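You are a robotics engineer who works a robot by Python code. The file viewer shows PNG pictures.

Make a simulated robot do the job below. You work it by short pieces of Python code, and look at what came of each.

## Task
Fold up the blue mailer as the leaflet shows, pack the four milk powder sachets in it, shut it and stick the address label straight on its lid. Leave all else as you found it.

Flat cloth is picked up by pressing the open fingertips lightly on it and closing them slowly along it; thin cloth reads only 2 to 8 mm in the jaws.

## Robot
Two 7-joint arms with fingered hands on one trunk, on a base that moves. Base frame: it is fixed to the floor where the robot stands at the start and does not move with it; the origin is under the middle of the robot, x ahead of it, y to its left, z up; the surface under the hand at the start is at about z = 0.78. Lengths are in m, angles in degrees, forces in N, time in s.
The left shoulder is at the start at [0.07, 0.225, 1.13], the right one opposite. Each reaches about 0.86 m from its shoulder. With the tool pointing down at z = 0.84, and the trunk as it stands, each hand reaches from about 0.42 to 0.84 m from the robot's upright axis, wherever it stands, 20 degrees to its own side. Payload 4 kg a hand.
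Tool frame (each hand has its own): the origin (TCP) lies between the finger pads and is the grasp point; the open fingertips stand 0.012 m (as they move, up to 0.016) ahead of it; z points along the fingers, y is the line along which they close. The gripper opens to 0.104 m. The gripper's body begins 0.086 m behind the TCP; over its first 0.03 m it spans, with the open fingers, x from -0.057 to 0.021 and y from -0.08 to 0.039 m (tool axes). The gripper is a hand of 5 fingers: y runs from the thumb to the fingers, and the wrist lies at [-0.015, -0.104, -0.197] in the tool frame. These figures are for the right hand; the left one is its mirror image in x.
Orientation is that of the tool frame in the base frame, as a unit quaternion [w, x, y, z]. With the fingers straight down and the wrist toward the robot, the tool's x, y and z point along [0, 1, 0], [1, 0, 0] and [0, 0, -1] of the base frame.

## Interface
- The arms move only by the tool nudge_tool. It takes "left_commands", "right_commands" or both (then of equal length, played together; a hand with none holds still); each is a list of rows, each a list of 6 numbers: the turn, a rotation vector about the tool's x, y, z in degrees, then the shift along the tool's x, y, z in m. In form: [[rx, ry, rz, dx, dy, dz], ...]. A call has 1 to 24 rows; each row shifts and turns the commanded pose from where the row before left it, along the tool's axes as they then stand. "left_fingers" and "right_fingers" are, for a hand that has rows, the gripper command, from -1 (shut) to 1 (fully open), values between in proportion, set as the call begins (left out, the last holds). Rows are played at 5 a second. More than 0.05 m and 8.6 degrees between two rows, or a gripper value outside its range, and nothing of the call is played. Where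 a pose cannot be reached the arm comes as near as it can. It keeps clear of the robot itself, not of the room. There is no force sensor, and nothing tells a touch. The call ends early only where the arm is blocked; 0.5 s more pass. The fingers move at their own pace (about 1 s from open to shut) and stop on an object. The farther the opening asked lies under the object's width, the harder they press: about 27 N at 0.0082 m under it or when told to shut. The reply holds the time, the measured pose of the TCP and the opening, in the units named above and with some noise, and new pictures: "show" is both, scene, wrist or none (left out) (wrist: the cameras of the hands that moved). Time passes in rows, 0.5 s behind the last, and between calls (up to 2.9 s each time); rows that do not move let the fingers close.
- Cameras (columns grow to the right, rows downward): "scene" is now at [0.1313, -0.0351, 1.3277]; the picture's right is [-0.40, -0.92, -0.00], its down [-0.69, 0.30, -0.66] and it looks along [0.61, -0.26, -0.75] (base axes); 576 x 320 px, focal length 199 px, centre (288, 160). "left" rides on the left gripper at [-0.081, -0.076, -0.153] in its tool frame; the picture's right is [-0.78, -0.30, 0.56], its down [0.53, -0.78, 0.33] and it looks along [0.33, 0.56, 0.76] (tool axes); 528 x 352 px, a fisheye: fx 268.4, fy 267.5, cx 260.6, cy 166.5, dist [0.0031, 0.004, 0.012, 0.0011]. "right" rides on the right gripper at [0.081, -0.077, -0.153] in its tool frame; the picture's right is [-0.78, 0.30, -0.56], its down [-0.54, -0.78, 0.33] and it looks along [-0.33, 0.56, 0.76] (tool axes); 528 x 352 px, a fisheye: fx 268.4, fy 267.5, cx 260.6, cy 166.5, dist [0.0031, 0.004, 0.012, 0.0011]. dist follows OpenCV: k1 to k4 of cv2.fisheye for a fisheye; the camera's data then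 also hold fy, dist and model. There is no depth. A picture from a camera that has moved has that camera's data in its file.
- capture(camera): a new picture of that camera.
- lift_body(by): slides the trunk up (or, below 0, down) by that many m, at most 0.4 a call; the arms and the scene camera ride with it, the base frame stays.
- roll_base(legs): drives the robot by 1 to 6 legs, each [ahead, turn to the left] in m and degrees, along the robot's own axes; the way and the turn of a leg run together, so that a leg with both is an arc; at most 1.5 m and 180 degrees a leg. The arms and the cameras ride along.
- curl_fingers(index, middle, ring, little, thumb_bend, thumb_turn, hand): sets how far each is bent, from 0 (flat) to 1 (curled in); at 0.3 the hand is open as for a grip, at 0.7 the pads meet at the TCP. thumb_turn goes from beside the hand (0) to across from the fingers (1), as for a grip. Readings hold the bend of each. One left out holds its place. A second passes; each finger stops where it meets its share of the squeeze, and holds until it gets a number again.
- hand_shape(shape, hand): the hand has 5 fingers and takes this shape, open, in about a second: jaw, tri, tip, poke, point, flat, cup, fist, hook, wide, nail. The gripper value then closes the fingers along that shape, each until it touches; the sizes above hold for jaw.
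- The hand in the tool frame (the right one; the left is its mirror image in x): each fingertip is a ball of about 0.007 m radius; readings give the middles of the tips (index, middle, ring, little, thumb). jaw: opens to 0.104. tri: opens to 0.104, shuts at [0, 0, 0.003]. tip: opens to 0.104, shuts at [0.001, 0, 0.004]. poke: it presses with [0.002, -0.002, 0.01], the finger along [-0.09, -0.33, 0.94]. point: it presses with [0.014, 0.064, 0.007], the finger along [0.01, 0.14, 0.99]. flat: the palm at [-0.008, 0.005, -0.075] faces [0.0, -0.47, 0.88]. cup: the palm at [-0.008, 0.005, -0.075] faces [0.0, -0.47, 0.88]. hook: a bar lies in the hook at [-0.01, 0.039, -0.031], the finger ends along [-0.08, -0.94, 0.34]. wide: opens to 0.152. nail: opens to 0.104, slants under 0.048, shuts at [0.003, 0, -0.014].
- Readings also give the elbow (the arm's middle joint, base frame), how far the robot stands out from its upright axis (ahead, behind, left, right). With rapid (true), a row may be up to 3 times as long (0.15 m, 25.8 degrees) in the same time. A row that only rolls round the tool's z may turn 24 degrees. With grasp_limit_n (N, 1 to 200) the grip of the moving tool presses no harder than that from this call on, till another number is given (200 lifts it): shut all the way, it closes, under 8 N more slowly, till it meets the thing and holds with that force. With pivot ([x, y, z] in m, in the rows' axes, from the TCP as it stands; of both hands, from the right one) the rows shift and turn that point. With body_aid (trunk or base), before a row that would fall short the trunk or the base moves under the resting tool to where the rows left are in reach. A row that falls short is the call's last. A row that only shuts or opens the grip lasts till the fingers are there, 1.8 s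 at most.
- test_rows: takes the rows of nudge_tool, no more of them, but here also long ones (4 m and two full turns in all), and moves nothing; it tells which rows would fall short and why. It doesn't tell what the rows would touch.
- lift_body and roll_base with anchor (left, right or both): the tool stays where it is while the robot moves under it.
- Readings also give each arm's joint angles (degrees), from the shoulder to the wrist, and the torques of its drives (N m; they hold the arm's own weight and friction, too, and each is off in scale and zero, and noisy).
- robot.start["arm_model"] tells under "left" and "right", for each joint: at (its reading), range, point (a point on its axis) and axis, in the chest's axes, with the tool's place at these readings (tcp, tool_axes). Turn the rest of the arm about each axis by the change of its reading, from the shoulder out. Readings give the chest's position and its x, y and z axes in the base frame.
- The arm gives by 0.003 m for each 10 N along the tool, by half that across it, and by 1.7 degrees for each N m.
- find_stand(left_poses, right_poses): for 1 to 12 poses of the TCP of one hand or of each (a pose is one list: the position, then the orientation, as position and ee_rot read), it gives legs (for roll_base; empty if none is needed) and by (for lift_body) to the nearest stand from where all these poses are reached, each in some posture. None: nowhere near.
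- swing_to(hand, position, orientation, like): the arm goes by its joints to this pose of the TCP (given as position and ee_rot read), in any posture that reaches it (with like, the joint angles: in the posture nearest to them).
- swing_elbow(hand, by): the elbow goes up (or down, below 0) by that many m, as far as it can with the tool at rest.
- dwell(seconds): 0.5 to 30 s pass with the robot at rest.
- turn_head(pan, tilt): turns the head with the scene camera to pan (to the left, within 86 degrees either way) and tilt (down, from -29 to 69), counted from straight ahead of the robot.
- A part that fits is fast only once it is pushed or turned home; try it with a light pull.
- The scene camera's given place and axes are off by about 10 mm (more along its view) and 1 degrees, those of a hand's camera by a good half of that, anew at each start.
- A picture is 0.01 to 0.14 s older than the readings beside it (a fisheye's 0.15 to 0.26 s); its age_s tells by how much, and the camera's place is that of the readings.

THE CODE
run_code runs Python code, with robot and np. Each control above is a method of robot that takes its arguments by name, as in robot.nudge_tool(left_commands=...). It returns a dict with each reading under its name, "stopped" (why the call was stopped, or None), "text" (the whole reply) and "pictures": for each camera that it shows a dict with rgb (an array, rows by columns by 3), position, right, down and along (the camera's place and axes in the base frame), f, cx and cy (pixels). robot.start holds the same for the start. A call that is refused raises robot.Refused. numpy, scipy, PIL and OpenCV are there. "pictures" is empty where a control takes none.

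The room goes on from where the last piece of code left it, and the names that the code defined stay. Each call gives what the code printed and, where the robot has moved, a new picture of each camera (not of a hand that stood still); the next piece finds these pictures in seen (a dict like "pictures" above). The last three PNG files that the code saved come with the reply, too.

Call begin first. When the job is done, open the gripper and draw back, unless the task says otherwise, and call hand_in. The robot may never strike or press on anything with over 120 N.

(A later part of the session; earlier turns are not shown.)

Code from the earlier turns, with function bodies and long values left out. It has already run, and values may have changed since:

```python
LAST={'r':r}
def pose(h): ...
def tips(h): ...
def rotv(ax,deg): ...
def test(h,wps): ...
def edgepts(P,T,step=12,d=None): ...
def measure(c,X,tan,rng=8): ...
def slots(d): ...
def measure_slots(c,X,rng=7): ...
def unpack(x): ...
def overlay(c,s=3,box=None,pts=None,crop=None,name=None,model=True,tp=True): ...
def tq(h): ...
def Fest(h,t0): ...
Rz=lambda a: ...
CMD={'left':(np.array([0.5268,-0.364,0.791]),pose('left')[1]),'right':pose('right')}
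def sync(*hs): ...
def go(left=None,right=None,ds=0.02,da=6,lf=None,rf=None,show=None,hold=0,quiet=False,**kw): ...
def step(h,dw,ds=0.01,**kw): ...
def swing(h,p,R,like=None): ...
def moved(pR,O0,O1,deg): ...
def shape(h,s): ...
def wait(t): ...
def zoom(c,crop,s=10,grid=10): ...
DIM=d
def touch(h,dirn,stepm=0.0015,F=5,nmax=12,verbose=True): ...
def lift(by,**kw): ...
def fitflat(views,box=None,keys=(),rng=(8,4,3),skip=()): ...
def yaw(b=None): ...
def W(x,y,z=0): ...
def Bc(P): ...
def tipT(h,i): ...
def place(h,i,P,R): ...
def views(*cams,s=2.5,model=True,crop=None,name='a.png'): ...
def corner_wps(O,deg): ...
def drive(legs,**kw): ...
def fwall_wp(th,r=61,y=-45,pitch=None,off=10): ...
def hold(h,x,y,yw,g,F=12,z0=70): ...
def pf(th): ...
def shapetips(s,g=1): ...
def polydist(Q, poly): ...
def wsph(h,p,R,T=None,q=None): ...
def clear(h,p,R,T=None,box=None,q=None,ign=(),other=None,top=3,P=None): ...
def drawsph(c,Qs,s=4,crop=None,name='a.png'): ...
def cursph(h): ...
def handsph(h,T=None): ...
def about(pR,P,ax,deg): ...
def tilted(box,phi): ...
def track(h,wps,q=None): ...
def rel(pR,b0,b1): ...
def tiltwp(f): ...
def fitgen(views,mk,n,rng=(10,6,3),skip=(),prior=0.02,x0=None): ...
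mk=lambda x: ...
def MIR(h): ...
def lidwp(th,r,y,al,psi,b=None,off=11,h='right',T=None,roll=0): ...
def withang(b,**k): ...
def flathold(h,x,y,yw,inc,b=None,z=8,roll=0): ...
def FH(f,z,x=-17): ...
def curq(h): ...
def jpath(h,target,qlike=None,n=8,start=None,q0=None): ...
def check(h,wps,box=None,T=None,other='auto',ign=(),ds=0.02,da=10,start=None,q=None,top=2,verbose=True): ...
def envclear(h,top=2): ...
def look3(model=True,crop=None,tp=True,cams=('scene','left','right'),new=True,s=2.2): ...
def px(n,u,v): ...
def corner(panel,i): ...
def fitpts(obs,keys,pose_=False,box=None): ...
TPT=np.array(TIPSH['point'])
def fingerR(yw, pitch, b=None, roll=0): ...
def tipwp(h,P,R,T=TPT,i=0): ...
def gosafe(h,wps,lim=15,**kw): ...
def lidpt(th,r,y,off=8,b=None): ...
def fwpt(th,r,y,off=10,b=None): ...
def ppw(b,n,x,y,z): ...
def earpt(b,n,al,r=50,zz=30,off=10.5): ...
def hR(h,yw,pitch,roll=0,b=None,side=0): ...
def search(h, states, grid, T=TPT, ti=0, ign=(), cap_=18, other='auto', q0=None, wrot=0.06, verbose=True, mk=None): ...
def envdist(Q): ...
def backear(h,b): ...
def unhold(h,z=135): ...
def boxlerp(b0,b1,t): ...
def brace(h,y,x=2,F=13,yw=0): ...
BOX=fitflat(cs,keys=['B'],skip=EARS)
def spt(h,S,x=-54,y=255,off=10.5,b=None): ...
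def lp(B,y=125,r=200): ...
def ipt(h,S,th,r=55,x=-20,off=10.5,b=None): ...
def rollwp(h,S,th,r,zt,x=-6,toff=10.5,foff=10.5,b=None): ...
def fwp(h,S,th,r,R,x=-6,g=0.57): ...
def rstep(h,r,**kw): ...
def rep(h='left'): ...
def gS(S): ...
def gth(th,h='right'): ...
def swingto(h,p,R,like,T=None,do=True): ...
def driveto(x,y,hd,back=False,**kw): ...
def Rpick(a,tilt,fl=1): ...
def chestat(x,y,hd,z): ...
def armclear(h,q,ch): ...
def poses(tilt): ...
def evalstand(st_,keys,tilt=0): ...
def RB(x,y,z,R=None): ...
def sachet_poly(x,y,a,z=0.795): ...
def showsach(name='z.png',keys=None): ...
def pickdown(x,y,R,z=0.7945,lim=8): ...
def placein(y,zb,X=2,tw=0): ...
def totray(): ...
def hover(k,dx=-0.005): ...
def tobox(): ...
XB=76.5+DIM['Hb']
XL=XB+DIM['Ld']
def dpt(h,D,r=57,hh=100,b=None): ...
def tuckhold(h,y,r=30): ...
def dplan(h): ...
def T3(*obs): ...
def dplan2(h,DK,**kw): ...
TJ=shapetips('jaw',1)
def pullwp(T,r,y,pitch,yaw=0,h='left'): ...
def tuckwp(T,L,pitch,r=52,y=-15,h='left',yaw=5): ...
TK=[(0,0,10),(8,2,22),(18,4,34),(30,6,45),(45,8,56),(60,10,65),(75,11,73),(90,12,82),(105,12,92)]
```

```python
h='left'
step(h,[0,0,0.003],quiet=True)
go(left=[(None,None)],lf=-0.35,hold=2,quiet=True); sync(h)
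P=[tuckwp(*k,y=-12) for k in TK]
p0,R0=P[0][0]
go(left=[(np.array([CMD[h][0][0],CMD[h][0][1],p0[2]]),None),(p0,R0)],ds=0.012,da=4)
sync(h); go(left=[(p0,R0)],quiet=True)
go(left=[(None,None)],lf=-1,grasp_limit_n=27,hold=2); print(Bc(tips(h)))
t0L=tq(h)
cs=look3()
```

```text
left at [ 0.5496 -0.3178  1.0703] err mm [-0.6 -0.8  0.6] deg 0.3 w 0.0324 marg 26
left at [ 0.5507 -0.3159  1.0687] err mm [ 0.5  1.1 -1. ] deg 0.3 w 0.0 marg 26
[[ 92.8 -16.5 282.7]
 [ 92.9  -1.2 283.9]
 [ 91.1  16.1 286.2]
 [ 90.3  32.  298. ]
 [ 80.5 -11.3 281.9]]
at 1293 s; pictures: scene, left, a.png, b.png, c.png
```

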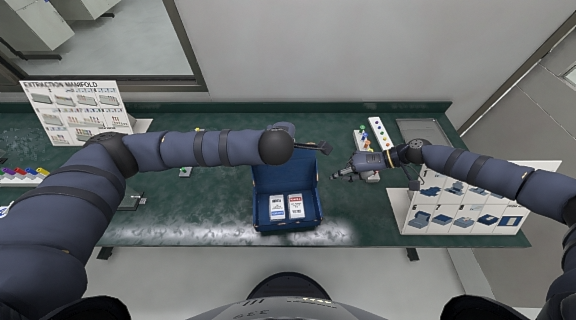

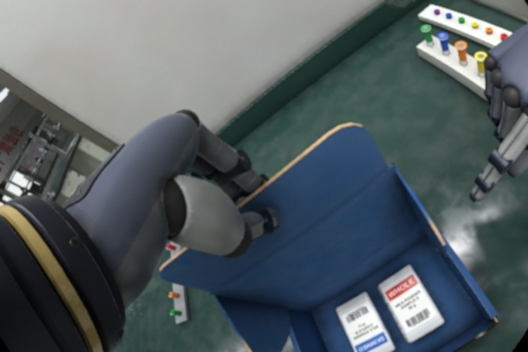

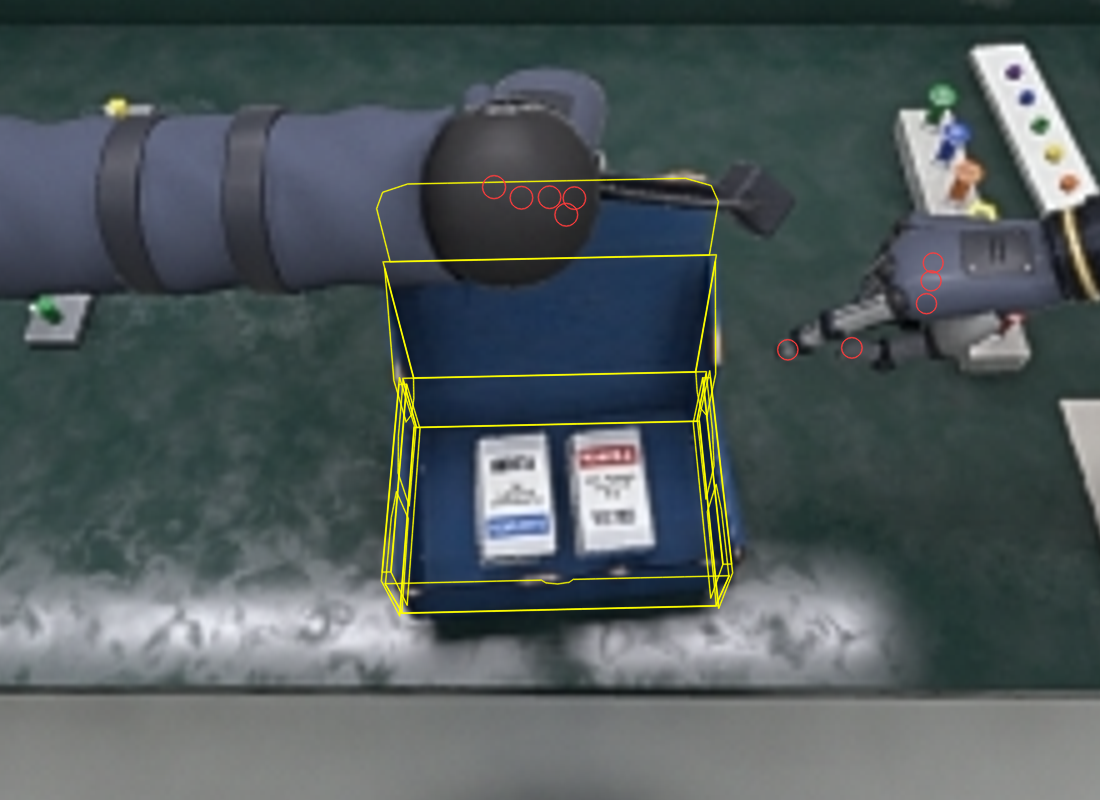

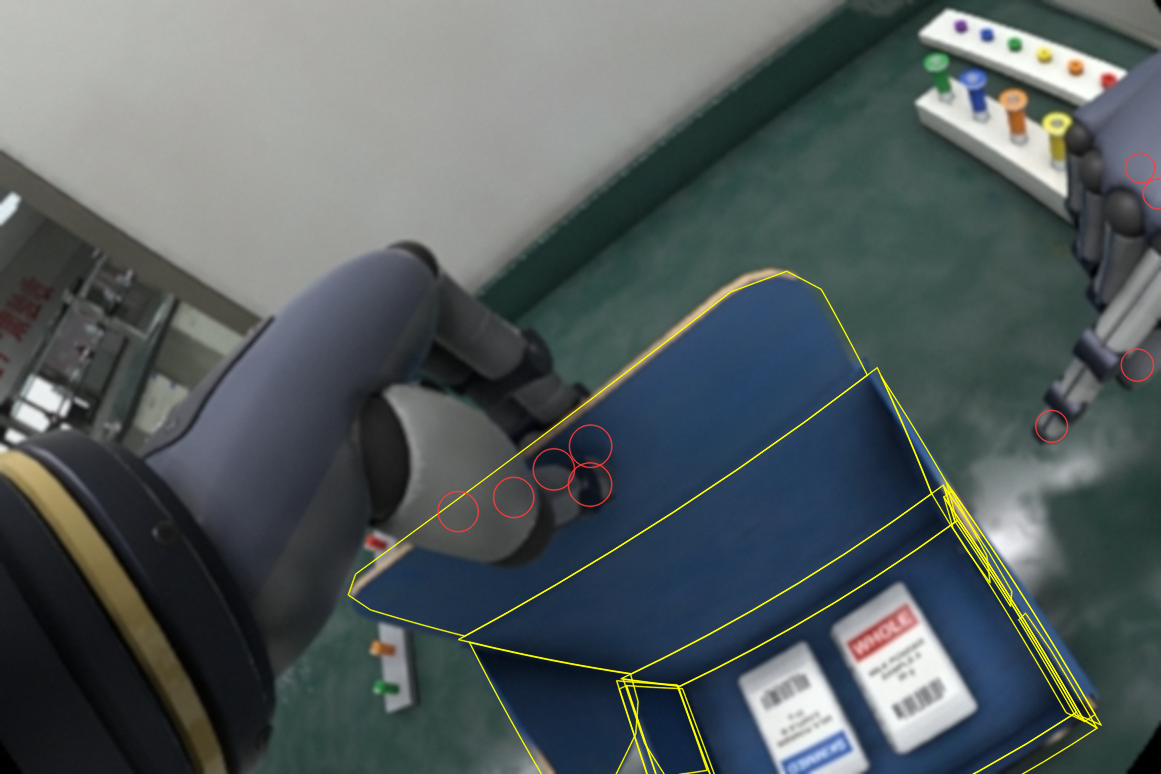

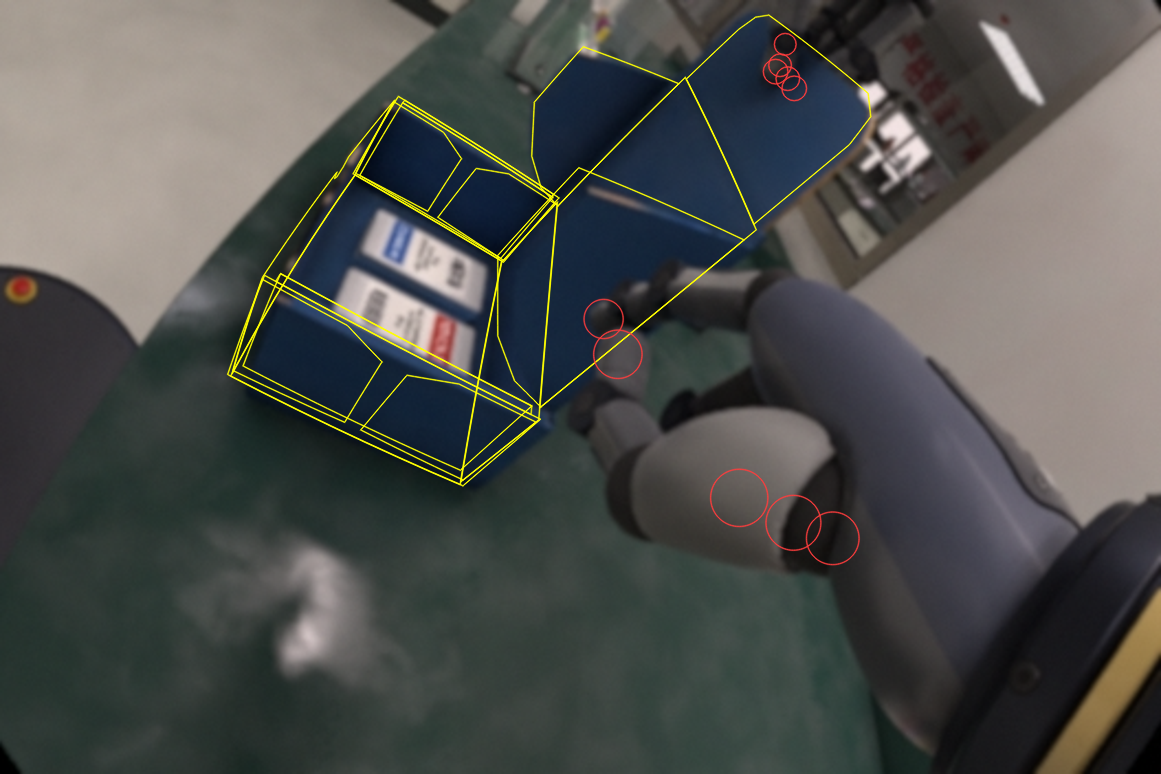

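```python
pv=W(85,-8,0); dR=Rz(3.5); BOX['O']=pv+dR@(BOX['O']-pv); BOX['R']=dR@BOX['R']
TK=[(0,0,22),(8,2,34),(18,4,45),(30,6,55),(45,8,64),(60,10,70),(75,11,76),(90,12,83),(103,12,90)]
yy=Bc(CMD['left'][0])[1]; print(yy)
P=[tuckwp(*k,y=yy,yaw=8.5) for k in TK]
dz=np.array([0,0,-0.0025])
for k,(w,b) in list(zip(TK,P))[:4]:
    go(left=[(w[0]+dz,w[1])],ds=0.006,da=4,quiet=True)
    print(k,((pose('left')[0]-CMD['left'][0])*1000).round(1),Fest('left',t0L).round(1),LAST['r']['left_width'],LAST['r']['left_bend'])
    BOX['ang'].update(T=k[0],L=k[1])
cs=look3()
```

```text
-12.1
(0, 0, 22) [0.8 1.3 1.1] [1.4 0.4 4.1] 0.0 [0.7, 0.71, 0.71, 0.72, 0.69, 1.0]
(8, 2, 34) [-0.7 -0.1 -1.4] [ 5.  -0.9 -0.4] 0.0 [0.7, 0.71, 0.72, 0.72, 0.69, 1.0]
(18, 4, 45) [-0.7  0.4 -2.1] [ 7.4 -2.  -2. ] 0.0 [0.7, 0.71, 0.72, 0.72, 0.69, 1.0]
(30, 6, 55) [-0.1  1.9 -2.1] [12.9 -2.9 -2.5] 0.0 [0.7, 0.71, 0.72, 0.72, 0.69, 1.0]
at 1298 s; pictures: scene, left, a.png, b.png, c.png
```

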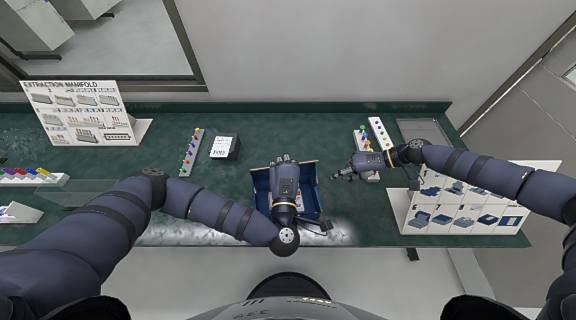

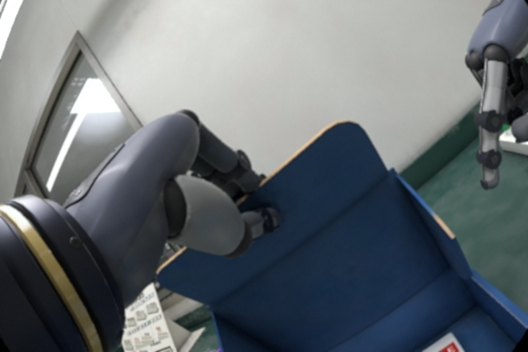

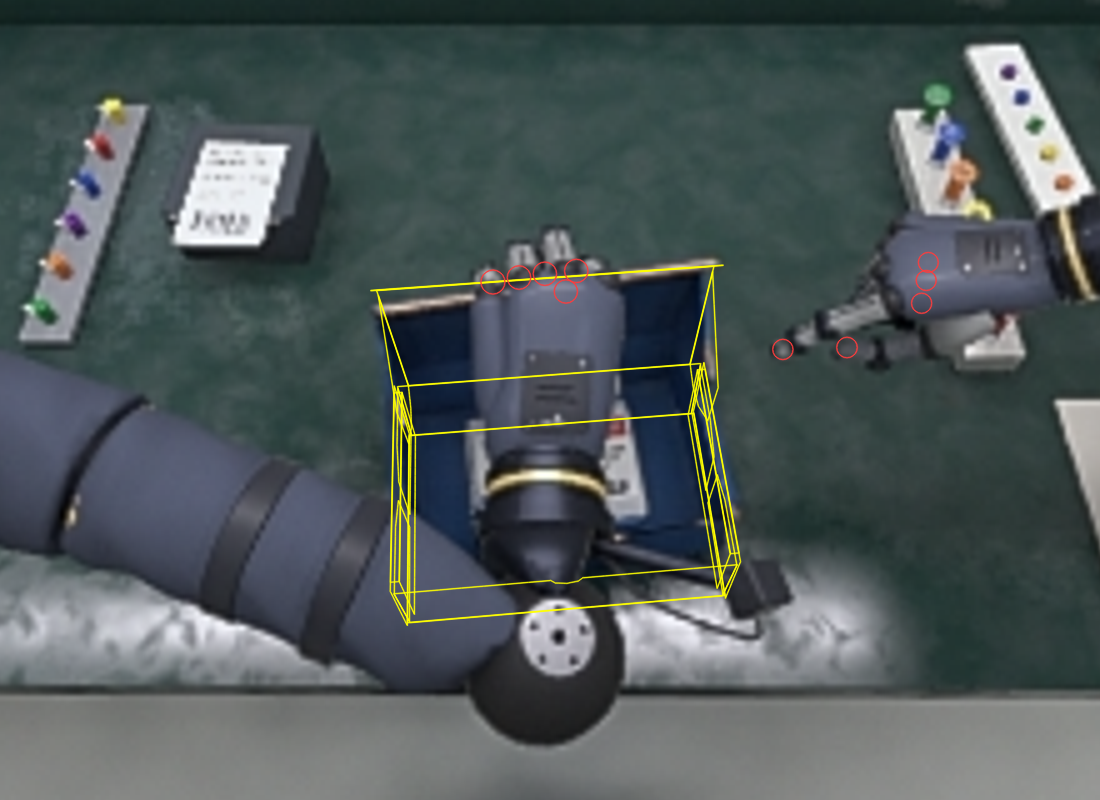

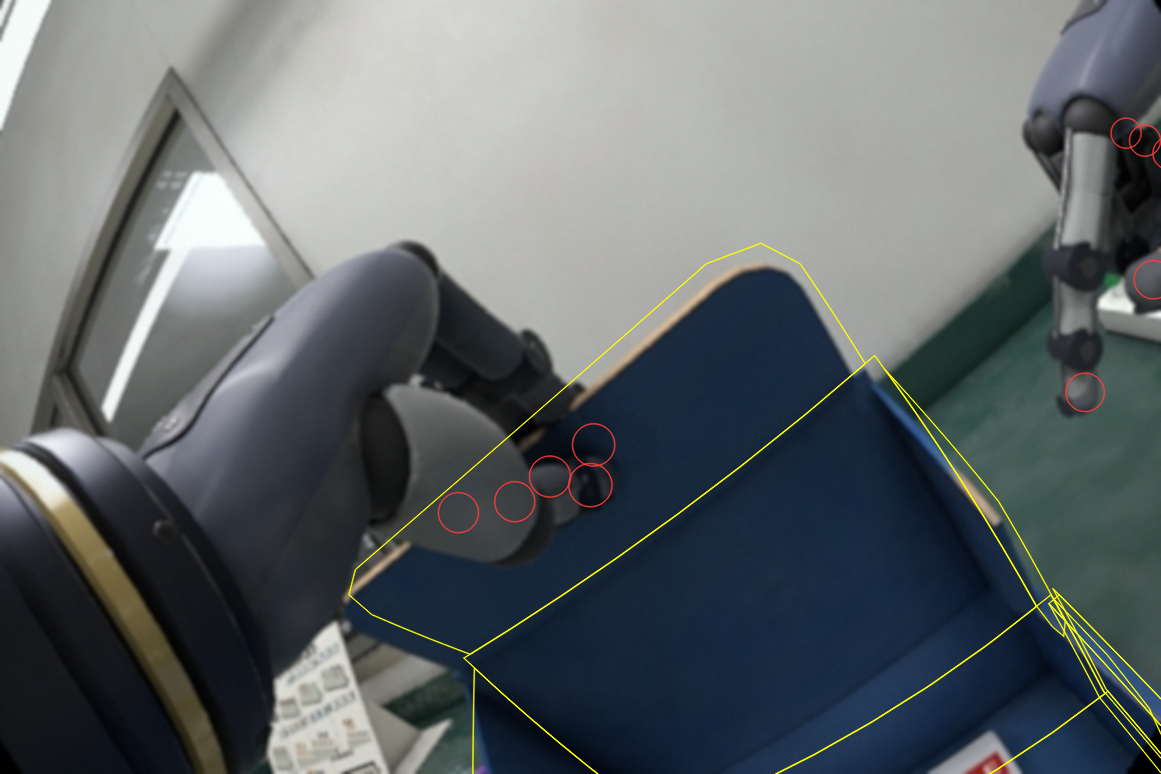

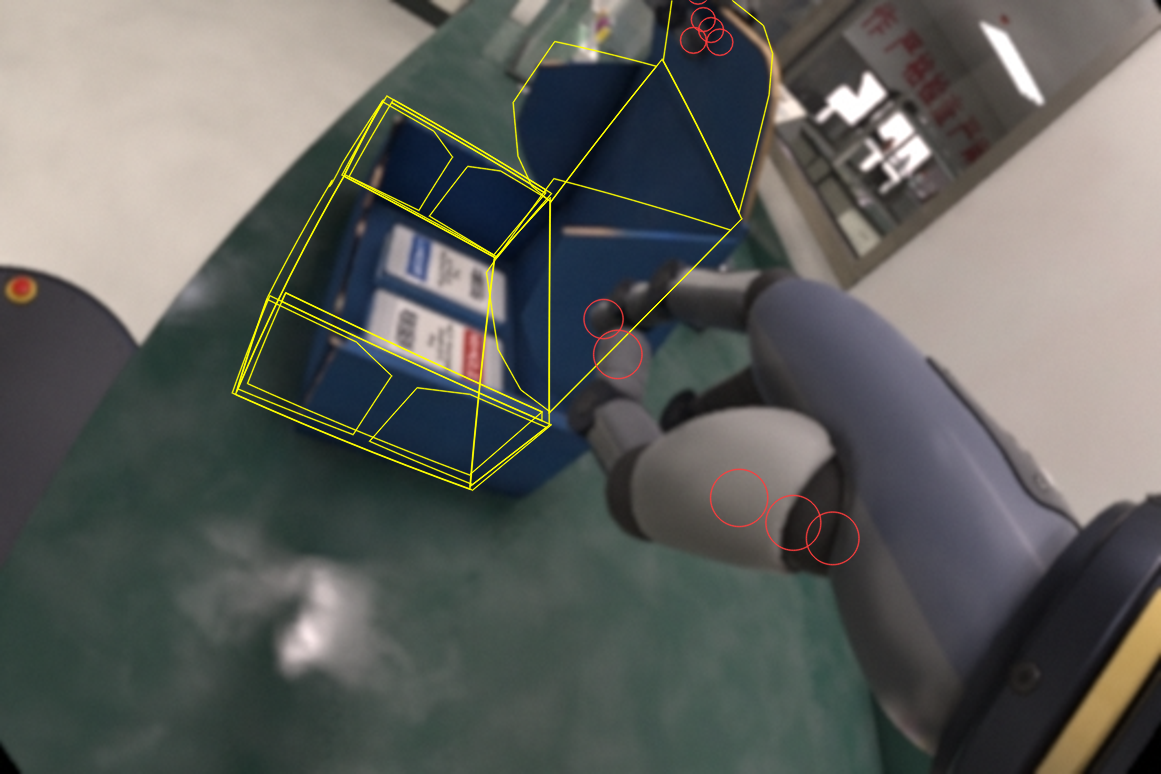

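```python
cs=look3(model=False,new=False,tp=False)
```

```text
at 1298 s; pictures: a.png, b.png, c.png
```

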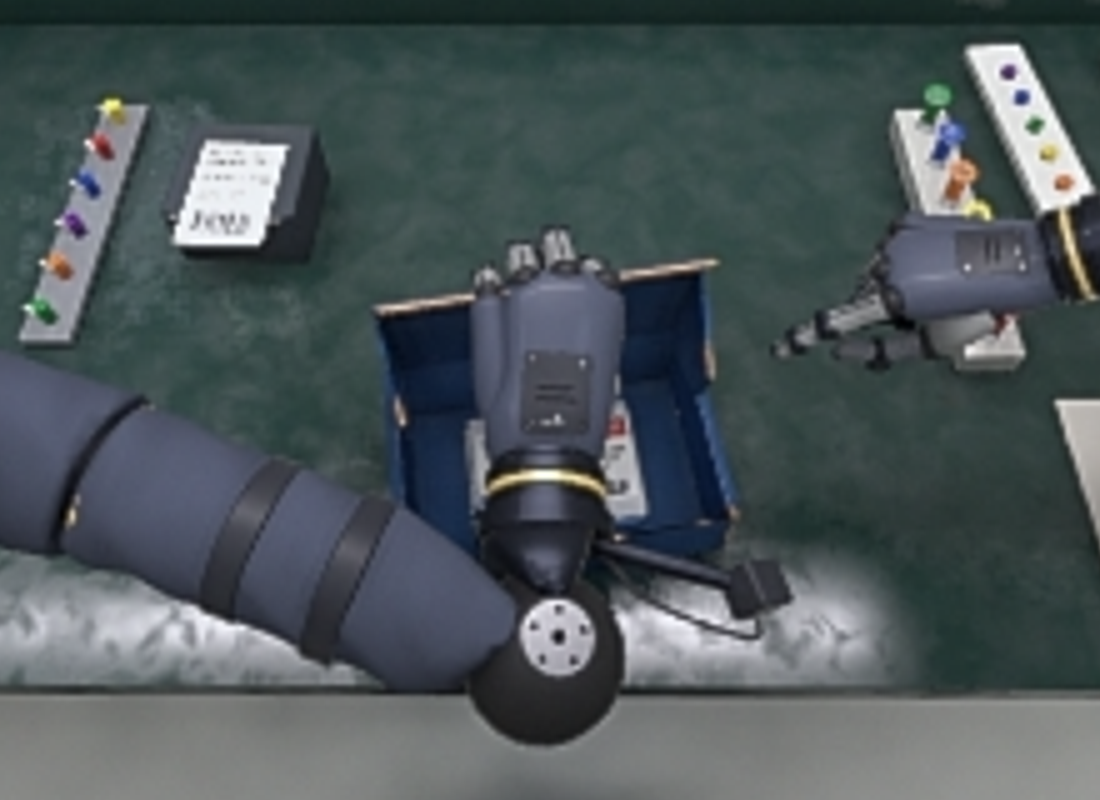

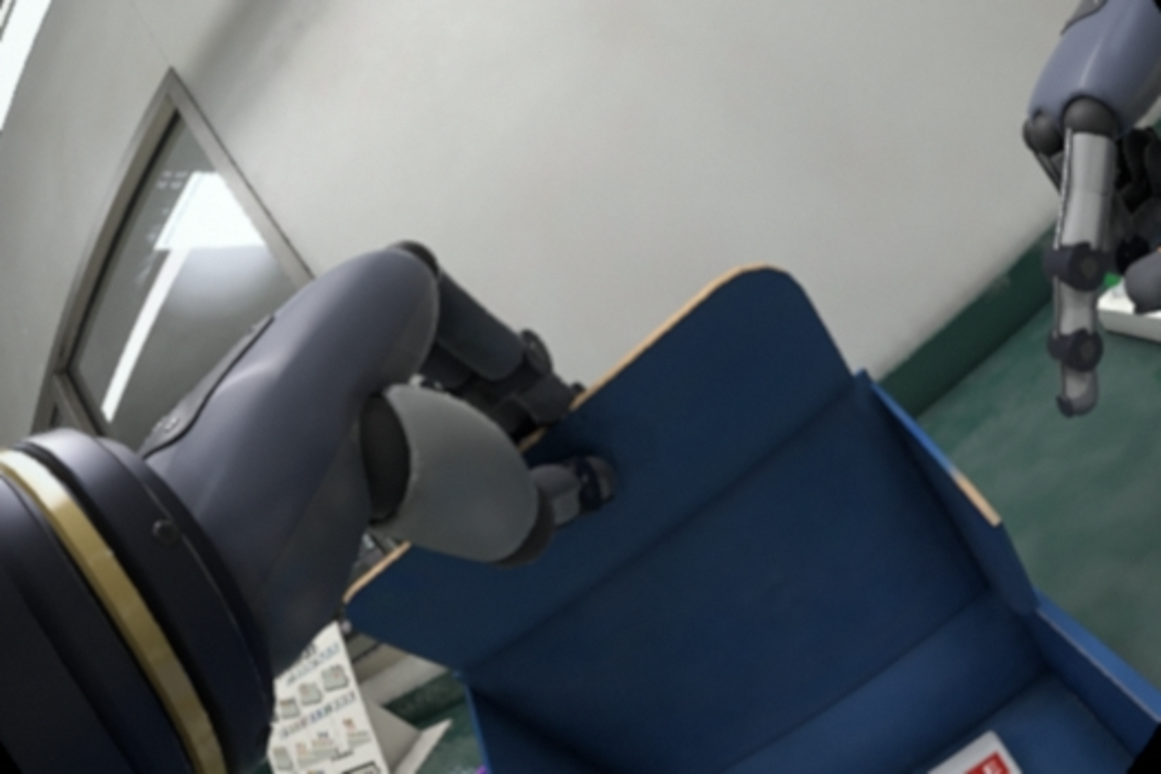

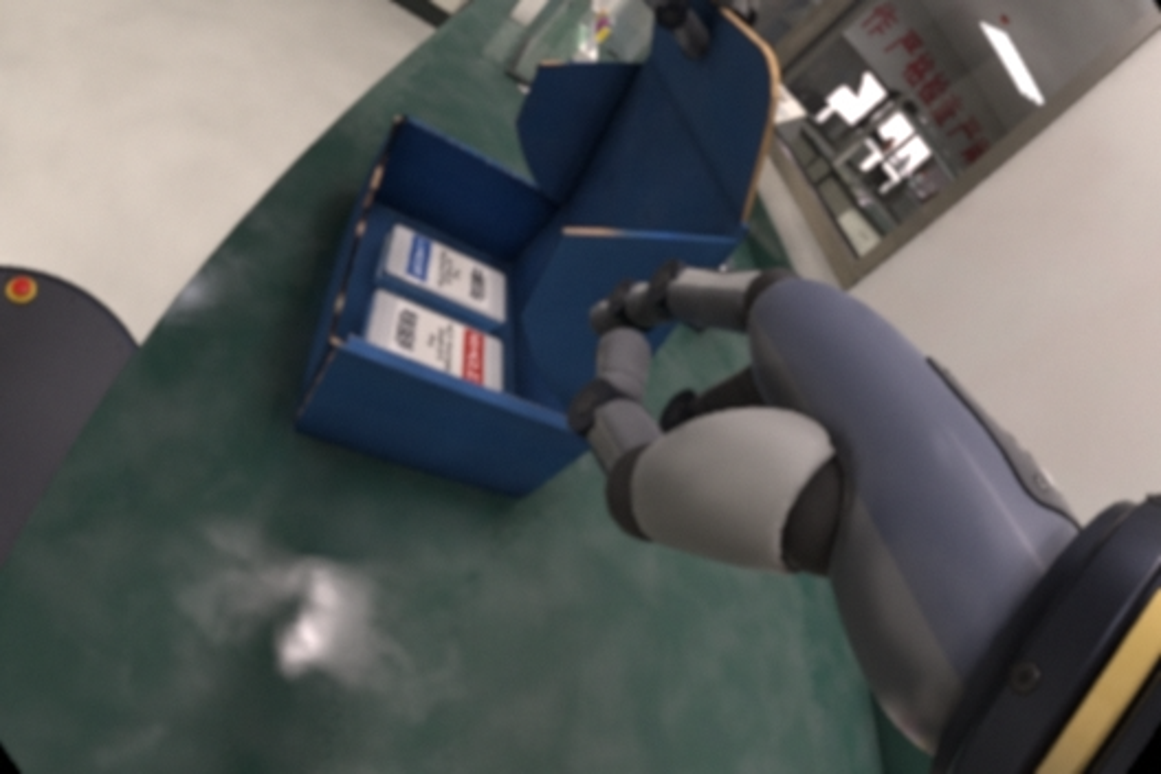

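```python
obs=[('c',298,428,'Sr',0),('c',520,497,'Sr',3),('c',333,341,'F',8),('c',400,118,'F',2),('c',563,231,'Dr',4),('c',744,229,'L',3),('c',541,65,'Dl',4),
     ('b',862,372,'L',3),('b',462,672,'L',2),('b',998,522,'Dr',4),('b',765,267,'T',5),
     ('a',733,515,'F',8),('a',712,375,'Dr',4),('a',402,422,'Dl',4),('a',716,263,'L',3),('a',376,311,'L',2)]
b=fitpts(obs,['L','T','Dl','Dr'],True)
BOX.update(b)
cs=look3(new=False)
```

```text
[ 0.4924 -0.3062  0.7834] yaw 8.0 {'F': 88.0, 'B': 88.0, 'L': 17.2, 'EFr': 90.0, 'EBr': 90.0, 'EBl': 90.0, 'EFl': 90.0, 'Sl': 90.0, 'Ml': 90.0, 'Il': 90.0, 'Sr': 90.0, 'Mr': 90.0, 'Ir': 90.0, 'Dl': 100.6, 'Dr': 94.6, 'T': 21.9} res [-2.3 -0.2  2.   0.7  2.  -2.   1.2 -2.  -0.5 -0.5  1.4  1.1  0.1 -1.1  0.  -0.7 -1.9  1.7  0.5  0.1  0.5 -0.7 -0.1 -0.8 -0.4  0.3  0.5 -0.3 -3.  -1.3 -1.4
 -1.7]
at 1298 s; pictures: a.png, b.png, c.png
```

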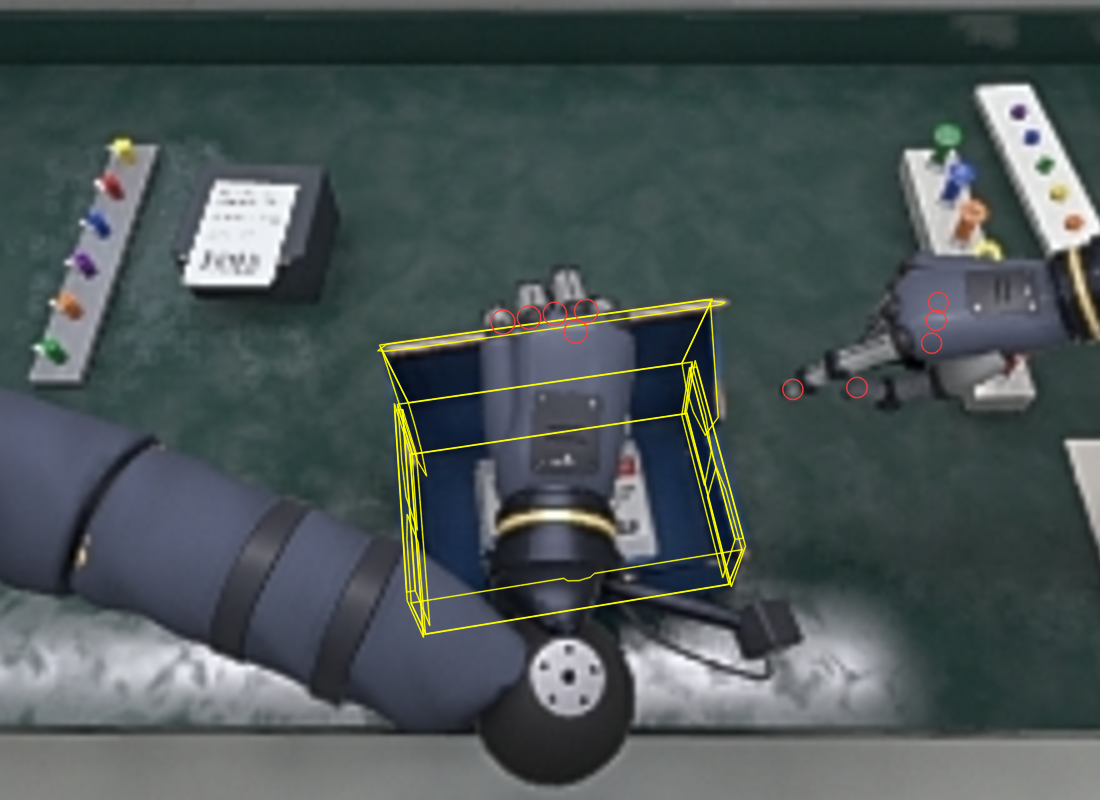

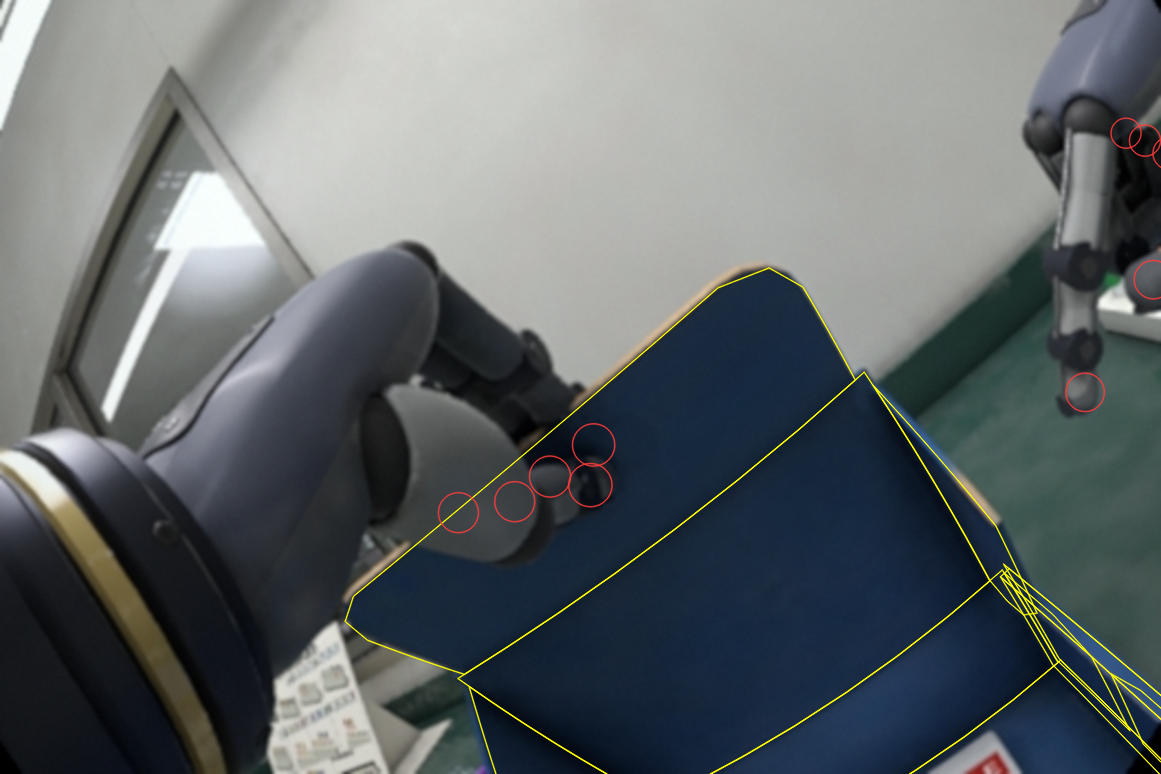

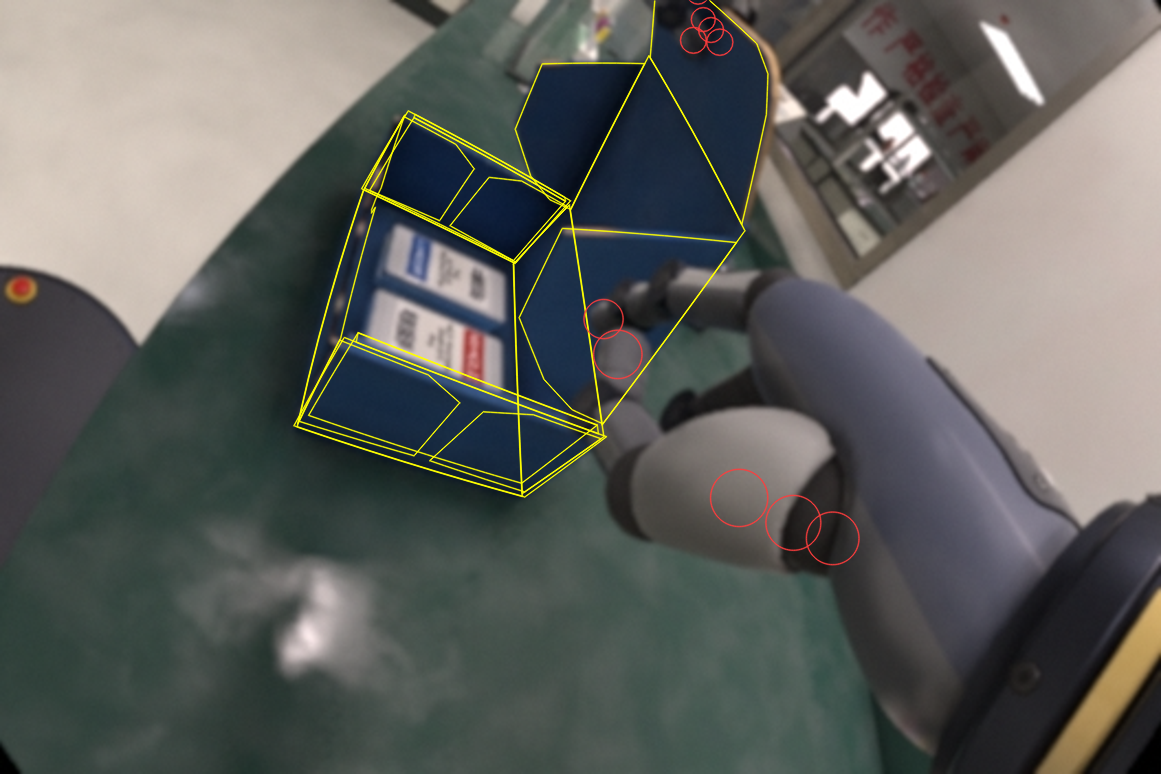

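```python
h='right'
def holdwp(X=35,y=-119,z=93,yw=78,pt=14): return tipwp('right',W(X,y,z),hR('right',yw,pt))
for yw,pt in ((80,10),(70,14),(75,20),(60,14)):
    print(yw,pt); wps=[holdwp(y=-150,z=140,yw=yw,pt=pt),holdwp(y=-122,z=103,yw=yw,pt=pt),holdwp(yw=yw,pt=pt)]
    check(h,wps,box=BOX,T=TPT,top=4,ign=[('idx_tip','Mr'),('idx_tip','Sr'),('idx_tip','Ir'),('idx_tip','EBr')])
```

```text
80 10
0 [(32.1, 'Dr', 'idx_tip'), (40.0, 'L', 'idx_d'), (41.3, 'leaflet', 'wrist'), (62.2, 'T', 'idx_p')] marg 61  [ 55.  44. -81.  69. -55.  54.  90.]
1 [(4.9, 'Dr', 'idx_tip'), (26.3, 'L', 'idx_d'), (27.2, 'Mr', 'idx_d'), (29.9, 'Sr', 'idx_d')] marg 61  [ 50.  39. -78.  65. -59.  53.  89.]
2 [(2.1, 'Dr', 'idx_tip'), (16.9, 'Mr', 'idx_d'), (19.8, 'Sr', 'idx_d'), (20.9, 'Ir', 'idx_d')] marg 61  [ 49.  38. -77.  63. -60.  53.  88.]
70 14
0 [(32.1, 'Dr', 'idx_tip'), (32.9, 'leaflet', 'arm'), (41.3, 'L', 'idx_tip'), (65.0, 'T', 'idx_p')] marg 61  [ 51.  49. -82.  76. -50.  43.  91.]
1 [(4.9, 'Dr', 'idx_tip'), (27.2, 'Mr', 'idx_d'), (27.8, 'L', 'idx_d'), (29.7, 'Sr', 'idx_d')] marg 67  [ 46.  44. -78.  72. -54.  41.  91.]
2 [(2.1, 'Dr', 'idx_tip'), (16.8, 'Mr', 'idx_d'), (19.6, 'Sr', 'idx_d'), (21.1, 'Ir', 'idx_d')] marg 66  [ 45.  43. -77.  70. -54.  42.  90.]
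75 20
0 [(7.6, 'leaflet', 'arm'), (32.1, 'Dr', 'idx_tip'), (41.3, 'L', 'idx_tip'), (67.5, 'T', 'idx_d')] marg 62  [ 48.  45. -76.  65. -43.  53.  79.]
1 [(4.9, 'Dr', 'idx_tip'), (9.5, 'leaflet', 'arm'), (27.0, 'Mr', 'idx_d'), (29.0, 'L', 'idx_d')] marg 59  [ 44.  39. -73.  61. -46.  52.  77.]
2 [(2.1, 'Dr', 'idx_tip'), (16.6, 'Mr', 'idx_d'), (19.1, 'Sr', 'idx_d'), (21.2, 'Ir', 'idx_d')] marg 57  [ 43.  38. -72.  59. -47.  52.  76.]
60 14
0 [(32.1, 'Dr', 'idx_tip'), (37.9, 'leaflet', 'wrist'), (41.3, 'L', 'idx_tip'), (65.0, 'T', 'idx_p')] marg 58  [ 51.  54. -85.  85. -52.  30. 101.]
1 [(4.9, 'Dr', 'idx_tip'), (27.1, 'Mr', 'idx_d'), (28.4, 'L', 'idx_d'), (29.7, 'Sr', 'idx_d')] marg 60  [ 46.  49. -83.  81. -54.  27. 100.]
2 [(2.1, 'Dr', 'idx_tip'), (16.8, 'Mr', 'idx_d'), (19.6, 'Sr', 'idx_d'), (21.1, 'Ir', 'idx_d')] marg 65  [ 44.  47. -82.  79. -55.  27.  99.]
at 1298 s; pictures: none, as the robot has not moved
```

```python
h='right'; HY,HP=70,6
wps=[holdwp(y=-152,z=150,yw=HY,pt=HP),holdwp(y=-124,z=112,yw=HY,pt=HP),holdwp(y=-120,z=101,yw=HY,pt=HP)]
wv=check(h,wps,box=BOX,T=TPT,top=3,ign=[('idx','Dr'),('idx','Mr'),('idx','Sr'),('idx','Ir'),('idx','EBr'),('idx','L')])
if wv>25: gosafe(h,wps,ds=0.012,da=4,lim=25)
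print(Bc(tips(h))[0])
cs=look3()
```

```text
0 [(49.8, 'leaflet', 'wrist'), (57.1, 'T', 'idx_p'), (66.0, 'Dr', 'thb_tip')] marg 59  [ 59.  51. -88.  82. -62.  42. 107.]
1 [(38.9, 'Dr', 'thb_tip'), (46.9, 'B', 'idx_tip'), (51.6, 'L', 'mid_p')] marg 61  [ 53.  45. -84.  78. -67.  40. 108.]
2 [(35.1, 'Dr', 'thb_tip'), (41.2, 'B', 'idx_tip'), (42.1, 'Mr', 'thb_tip')] marg 64  [ 51.  44. -83.  77. -67.  40. 107.]
right [ 0.5482 -0.5161  0.9265] err [-1.2 -0.6 -0.7] marg 51 [(69, 'leaflet', 'arm'), (146, 'table', 'idx_tip'), (162, 'rack', 'thb_p')]
right [ 0.5458 -0.488   0.8897] err [ 0.3 -0.2  0.5] marg 50 [(66, 'leaflet', 'arm'), (109, 'table', 'idx_tip'), (153, 'rack', 'cuff')]
right [ 0.5436 -0.485   0.8793] err [-1.3 -1.2  1.1] marg 51 [(64, 'leaflet', 'arm'), (99, 'table', 'idx_tip'), (146, 'rack', 'cuff')]
[  34.2 -120.3  102.7]
at 1302 s; pictures: scene, right, a.png, b.png, c.png
```

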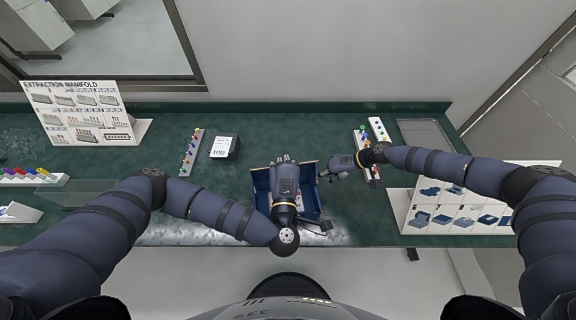

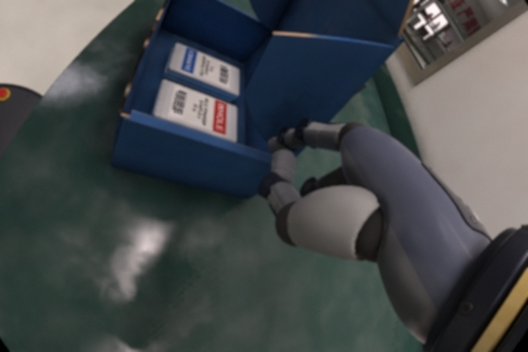

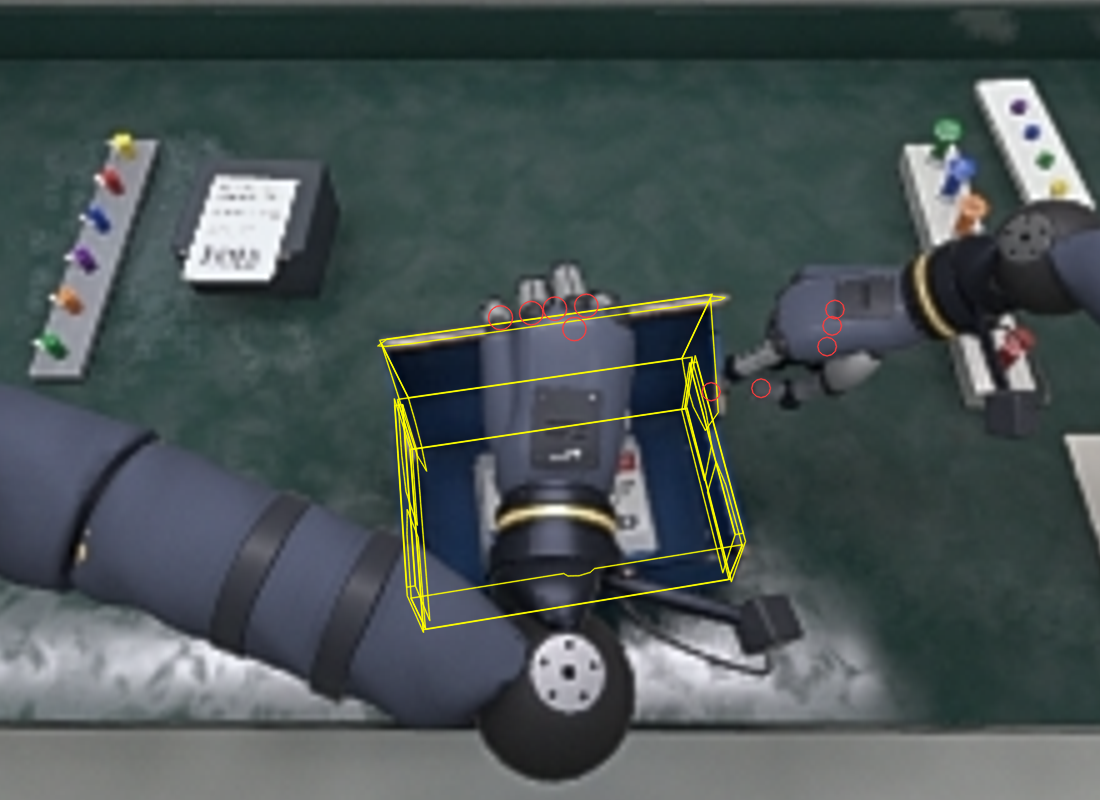

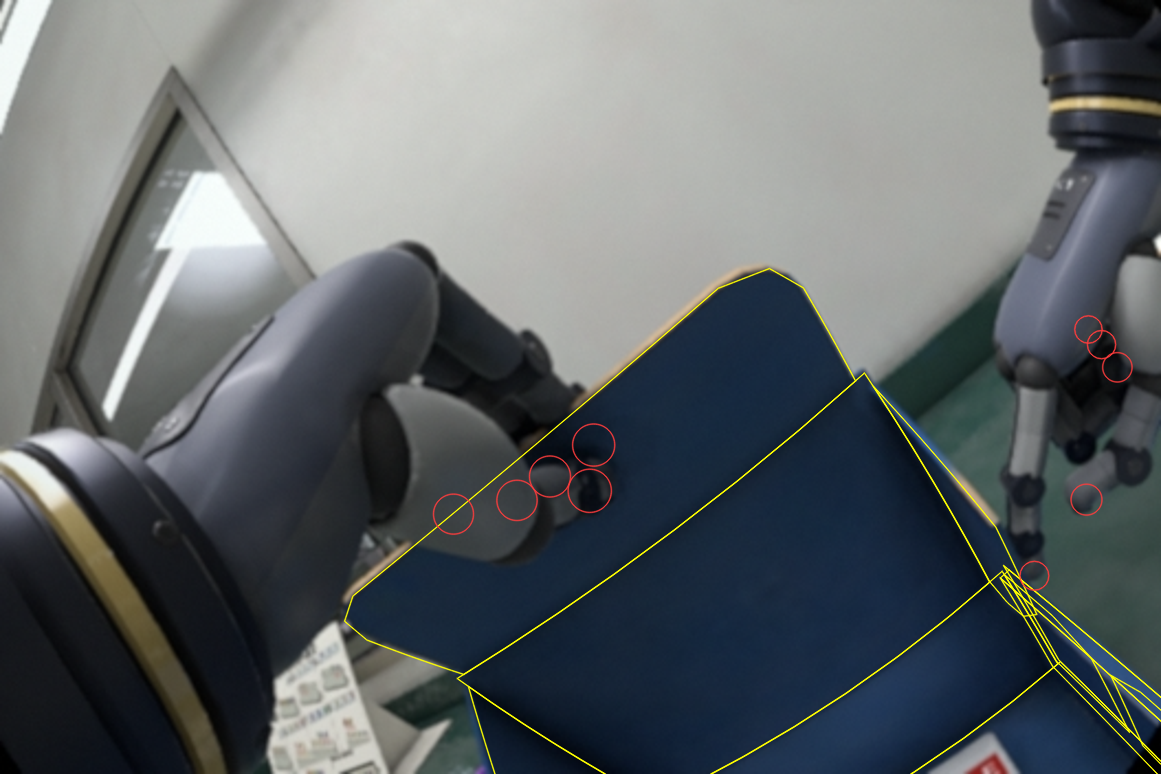

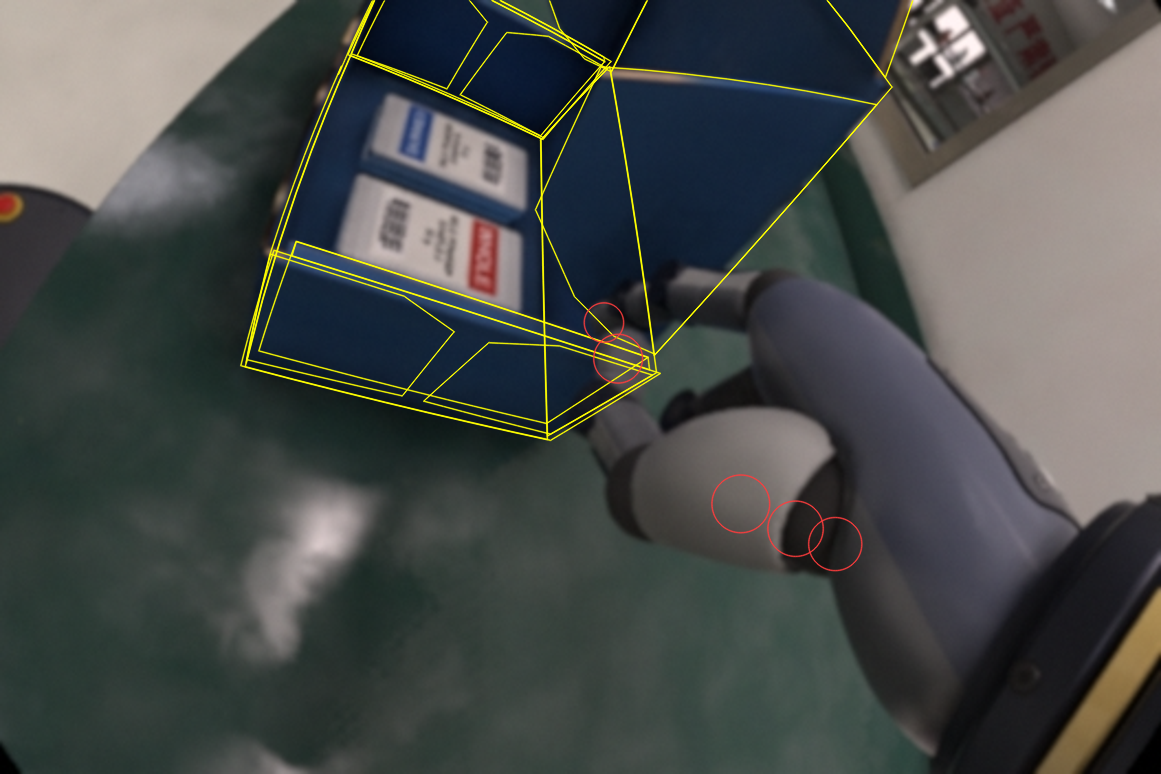

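```python
h='right'; sync(h)
go(right=[holdwp(y=-119.5,z=97,yw=HY,pt=HP)],quiet=True)
t0R=touch(h,[0,0,-1],stepm=0.002,F=14,nmax=9)
print(Bc(tips(h))[0],LAST['r']['right_bend'])
cs=look3(model=False)
c=cs[1]; overlay(c,s=8,crop=(420,200,528,330),name='d.png',model=False)
```

```text
[ 0.5455 -0.4837  0.8706] lag -1.6 [-0.3 -0.2 -0.1] tipz [0.8769 0.9264 0.932  0.9361 0.9007]
  [ 0.5459 -0.4824  0.8684] lag -1.8 [-0.5  0.1  0.2] tipz [0.8745 0.9243 0.9298 0.934  0.8985]
  [ 0.5453 -0.4828  0.8668] lag -1.4 [ 0.3  0.7 -0.8] tipz [0.8729 0.9227 0.9282 0.9324 0.8969]
  [ 0.5456 -0.483   0.865 ] lag -1.2 [0.5 0.7 1.3] tipz [0.8714 0.9208 0.9264 0.9305 0.8952]
  [ 0.5461 -0.482   0.8639] lag -0.3 [ 0.1 -0.5  3.4] tipz [0.8705 0.9197 0.9252 0.9293 0.8942]
  [ 0.5467 -0.482   0.8602] lag -2.0 [0.7 0.1 4.2] tipz [0.8674 0.9159 0.9215 0.9256 0.8906]
  [ 0.547  -0.4812  0.8613] lag 1.1 [0.6 0.7 6.4] tipz [0.8702 0.9169 0.9224 0.9265 0.8919]
  [ 0.547  -0.4801  0.8596] lag 1.4 [-0.2 -0.3  9.5] tipz [0.8677 0.9152 0.9206 0.9247 0.8903]
  [ 0.5472 -0.4796  0.8593] lag 3.1 [-1.  -0.6 12.1] tipz [0.8678 0.9148 0.9203 0.9244 0.8901]
no touch
[  38.7 -115.7   84.4] [0.29, 1.0, 1.0, 1.0, 0.99, 0.87]
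at 1309 s; pictures: scene, right, b.png, c.png, d.png
```

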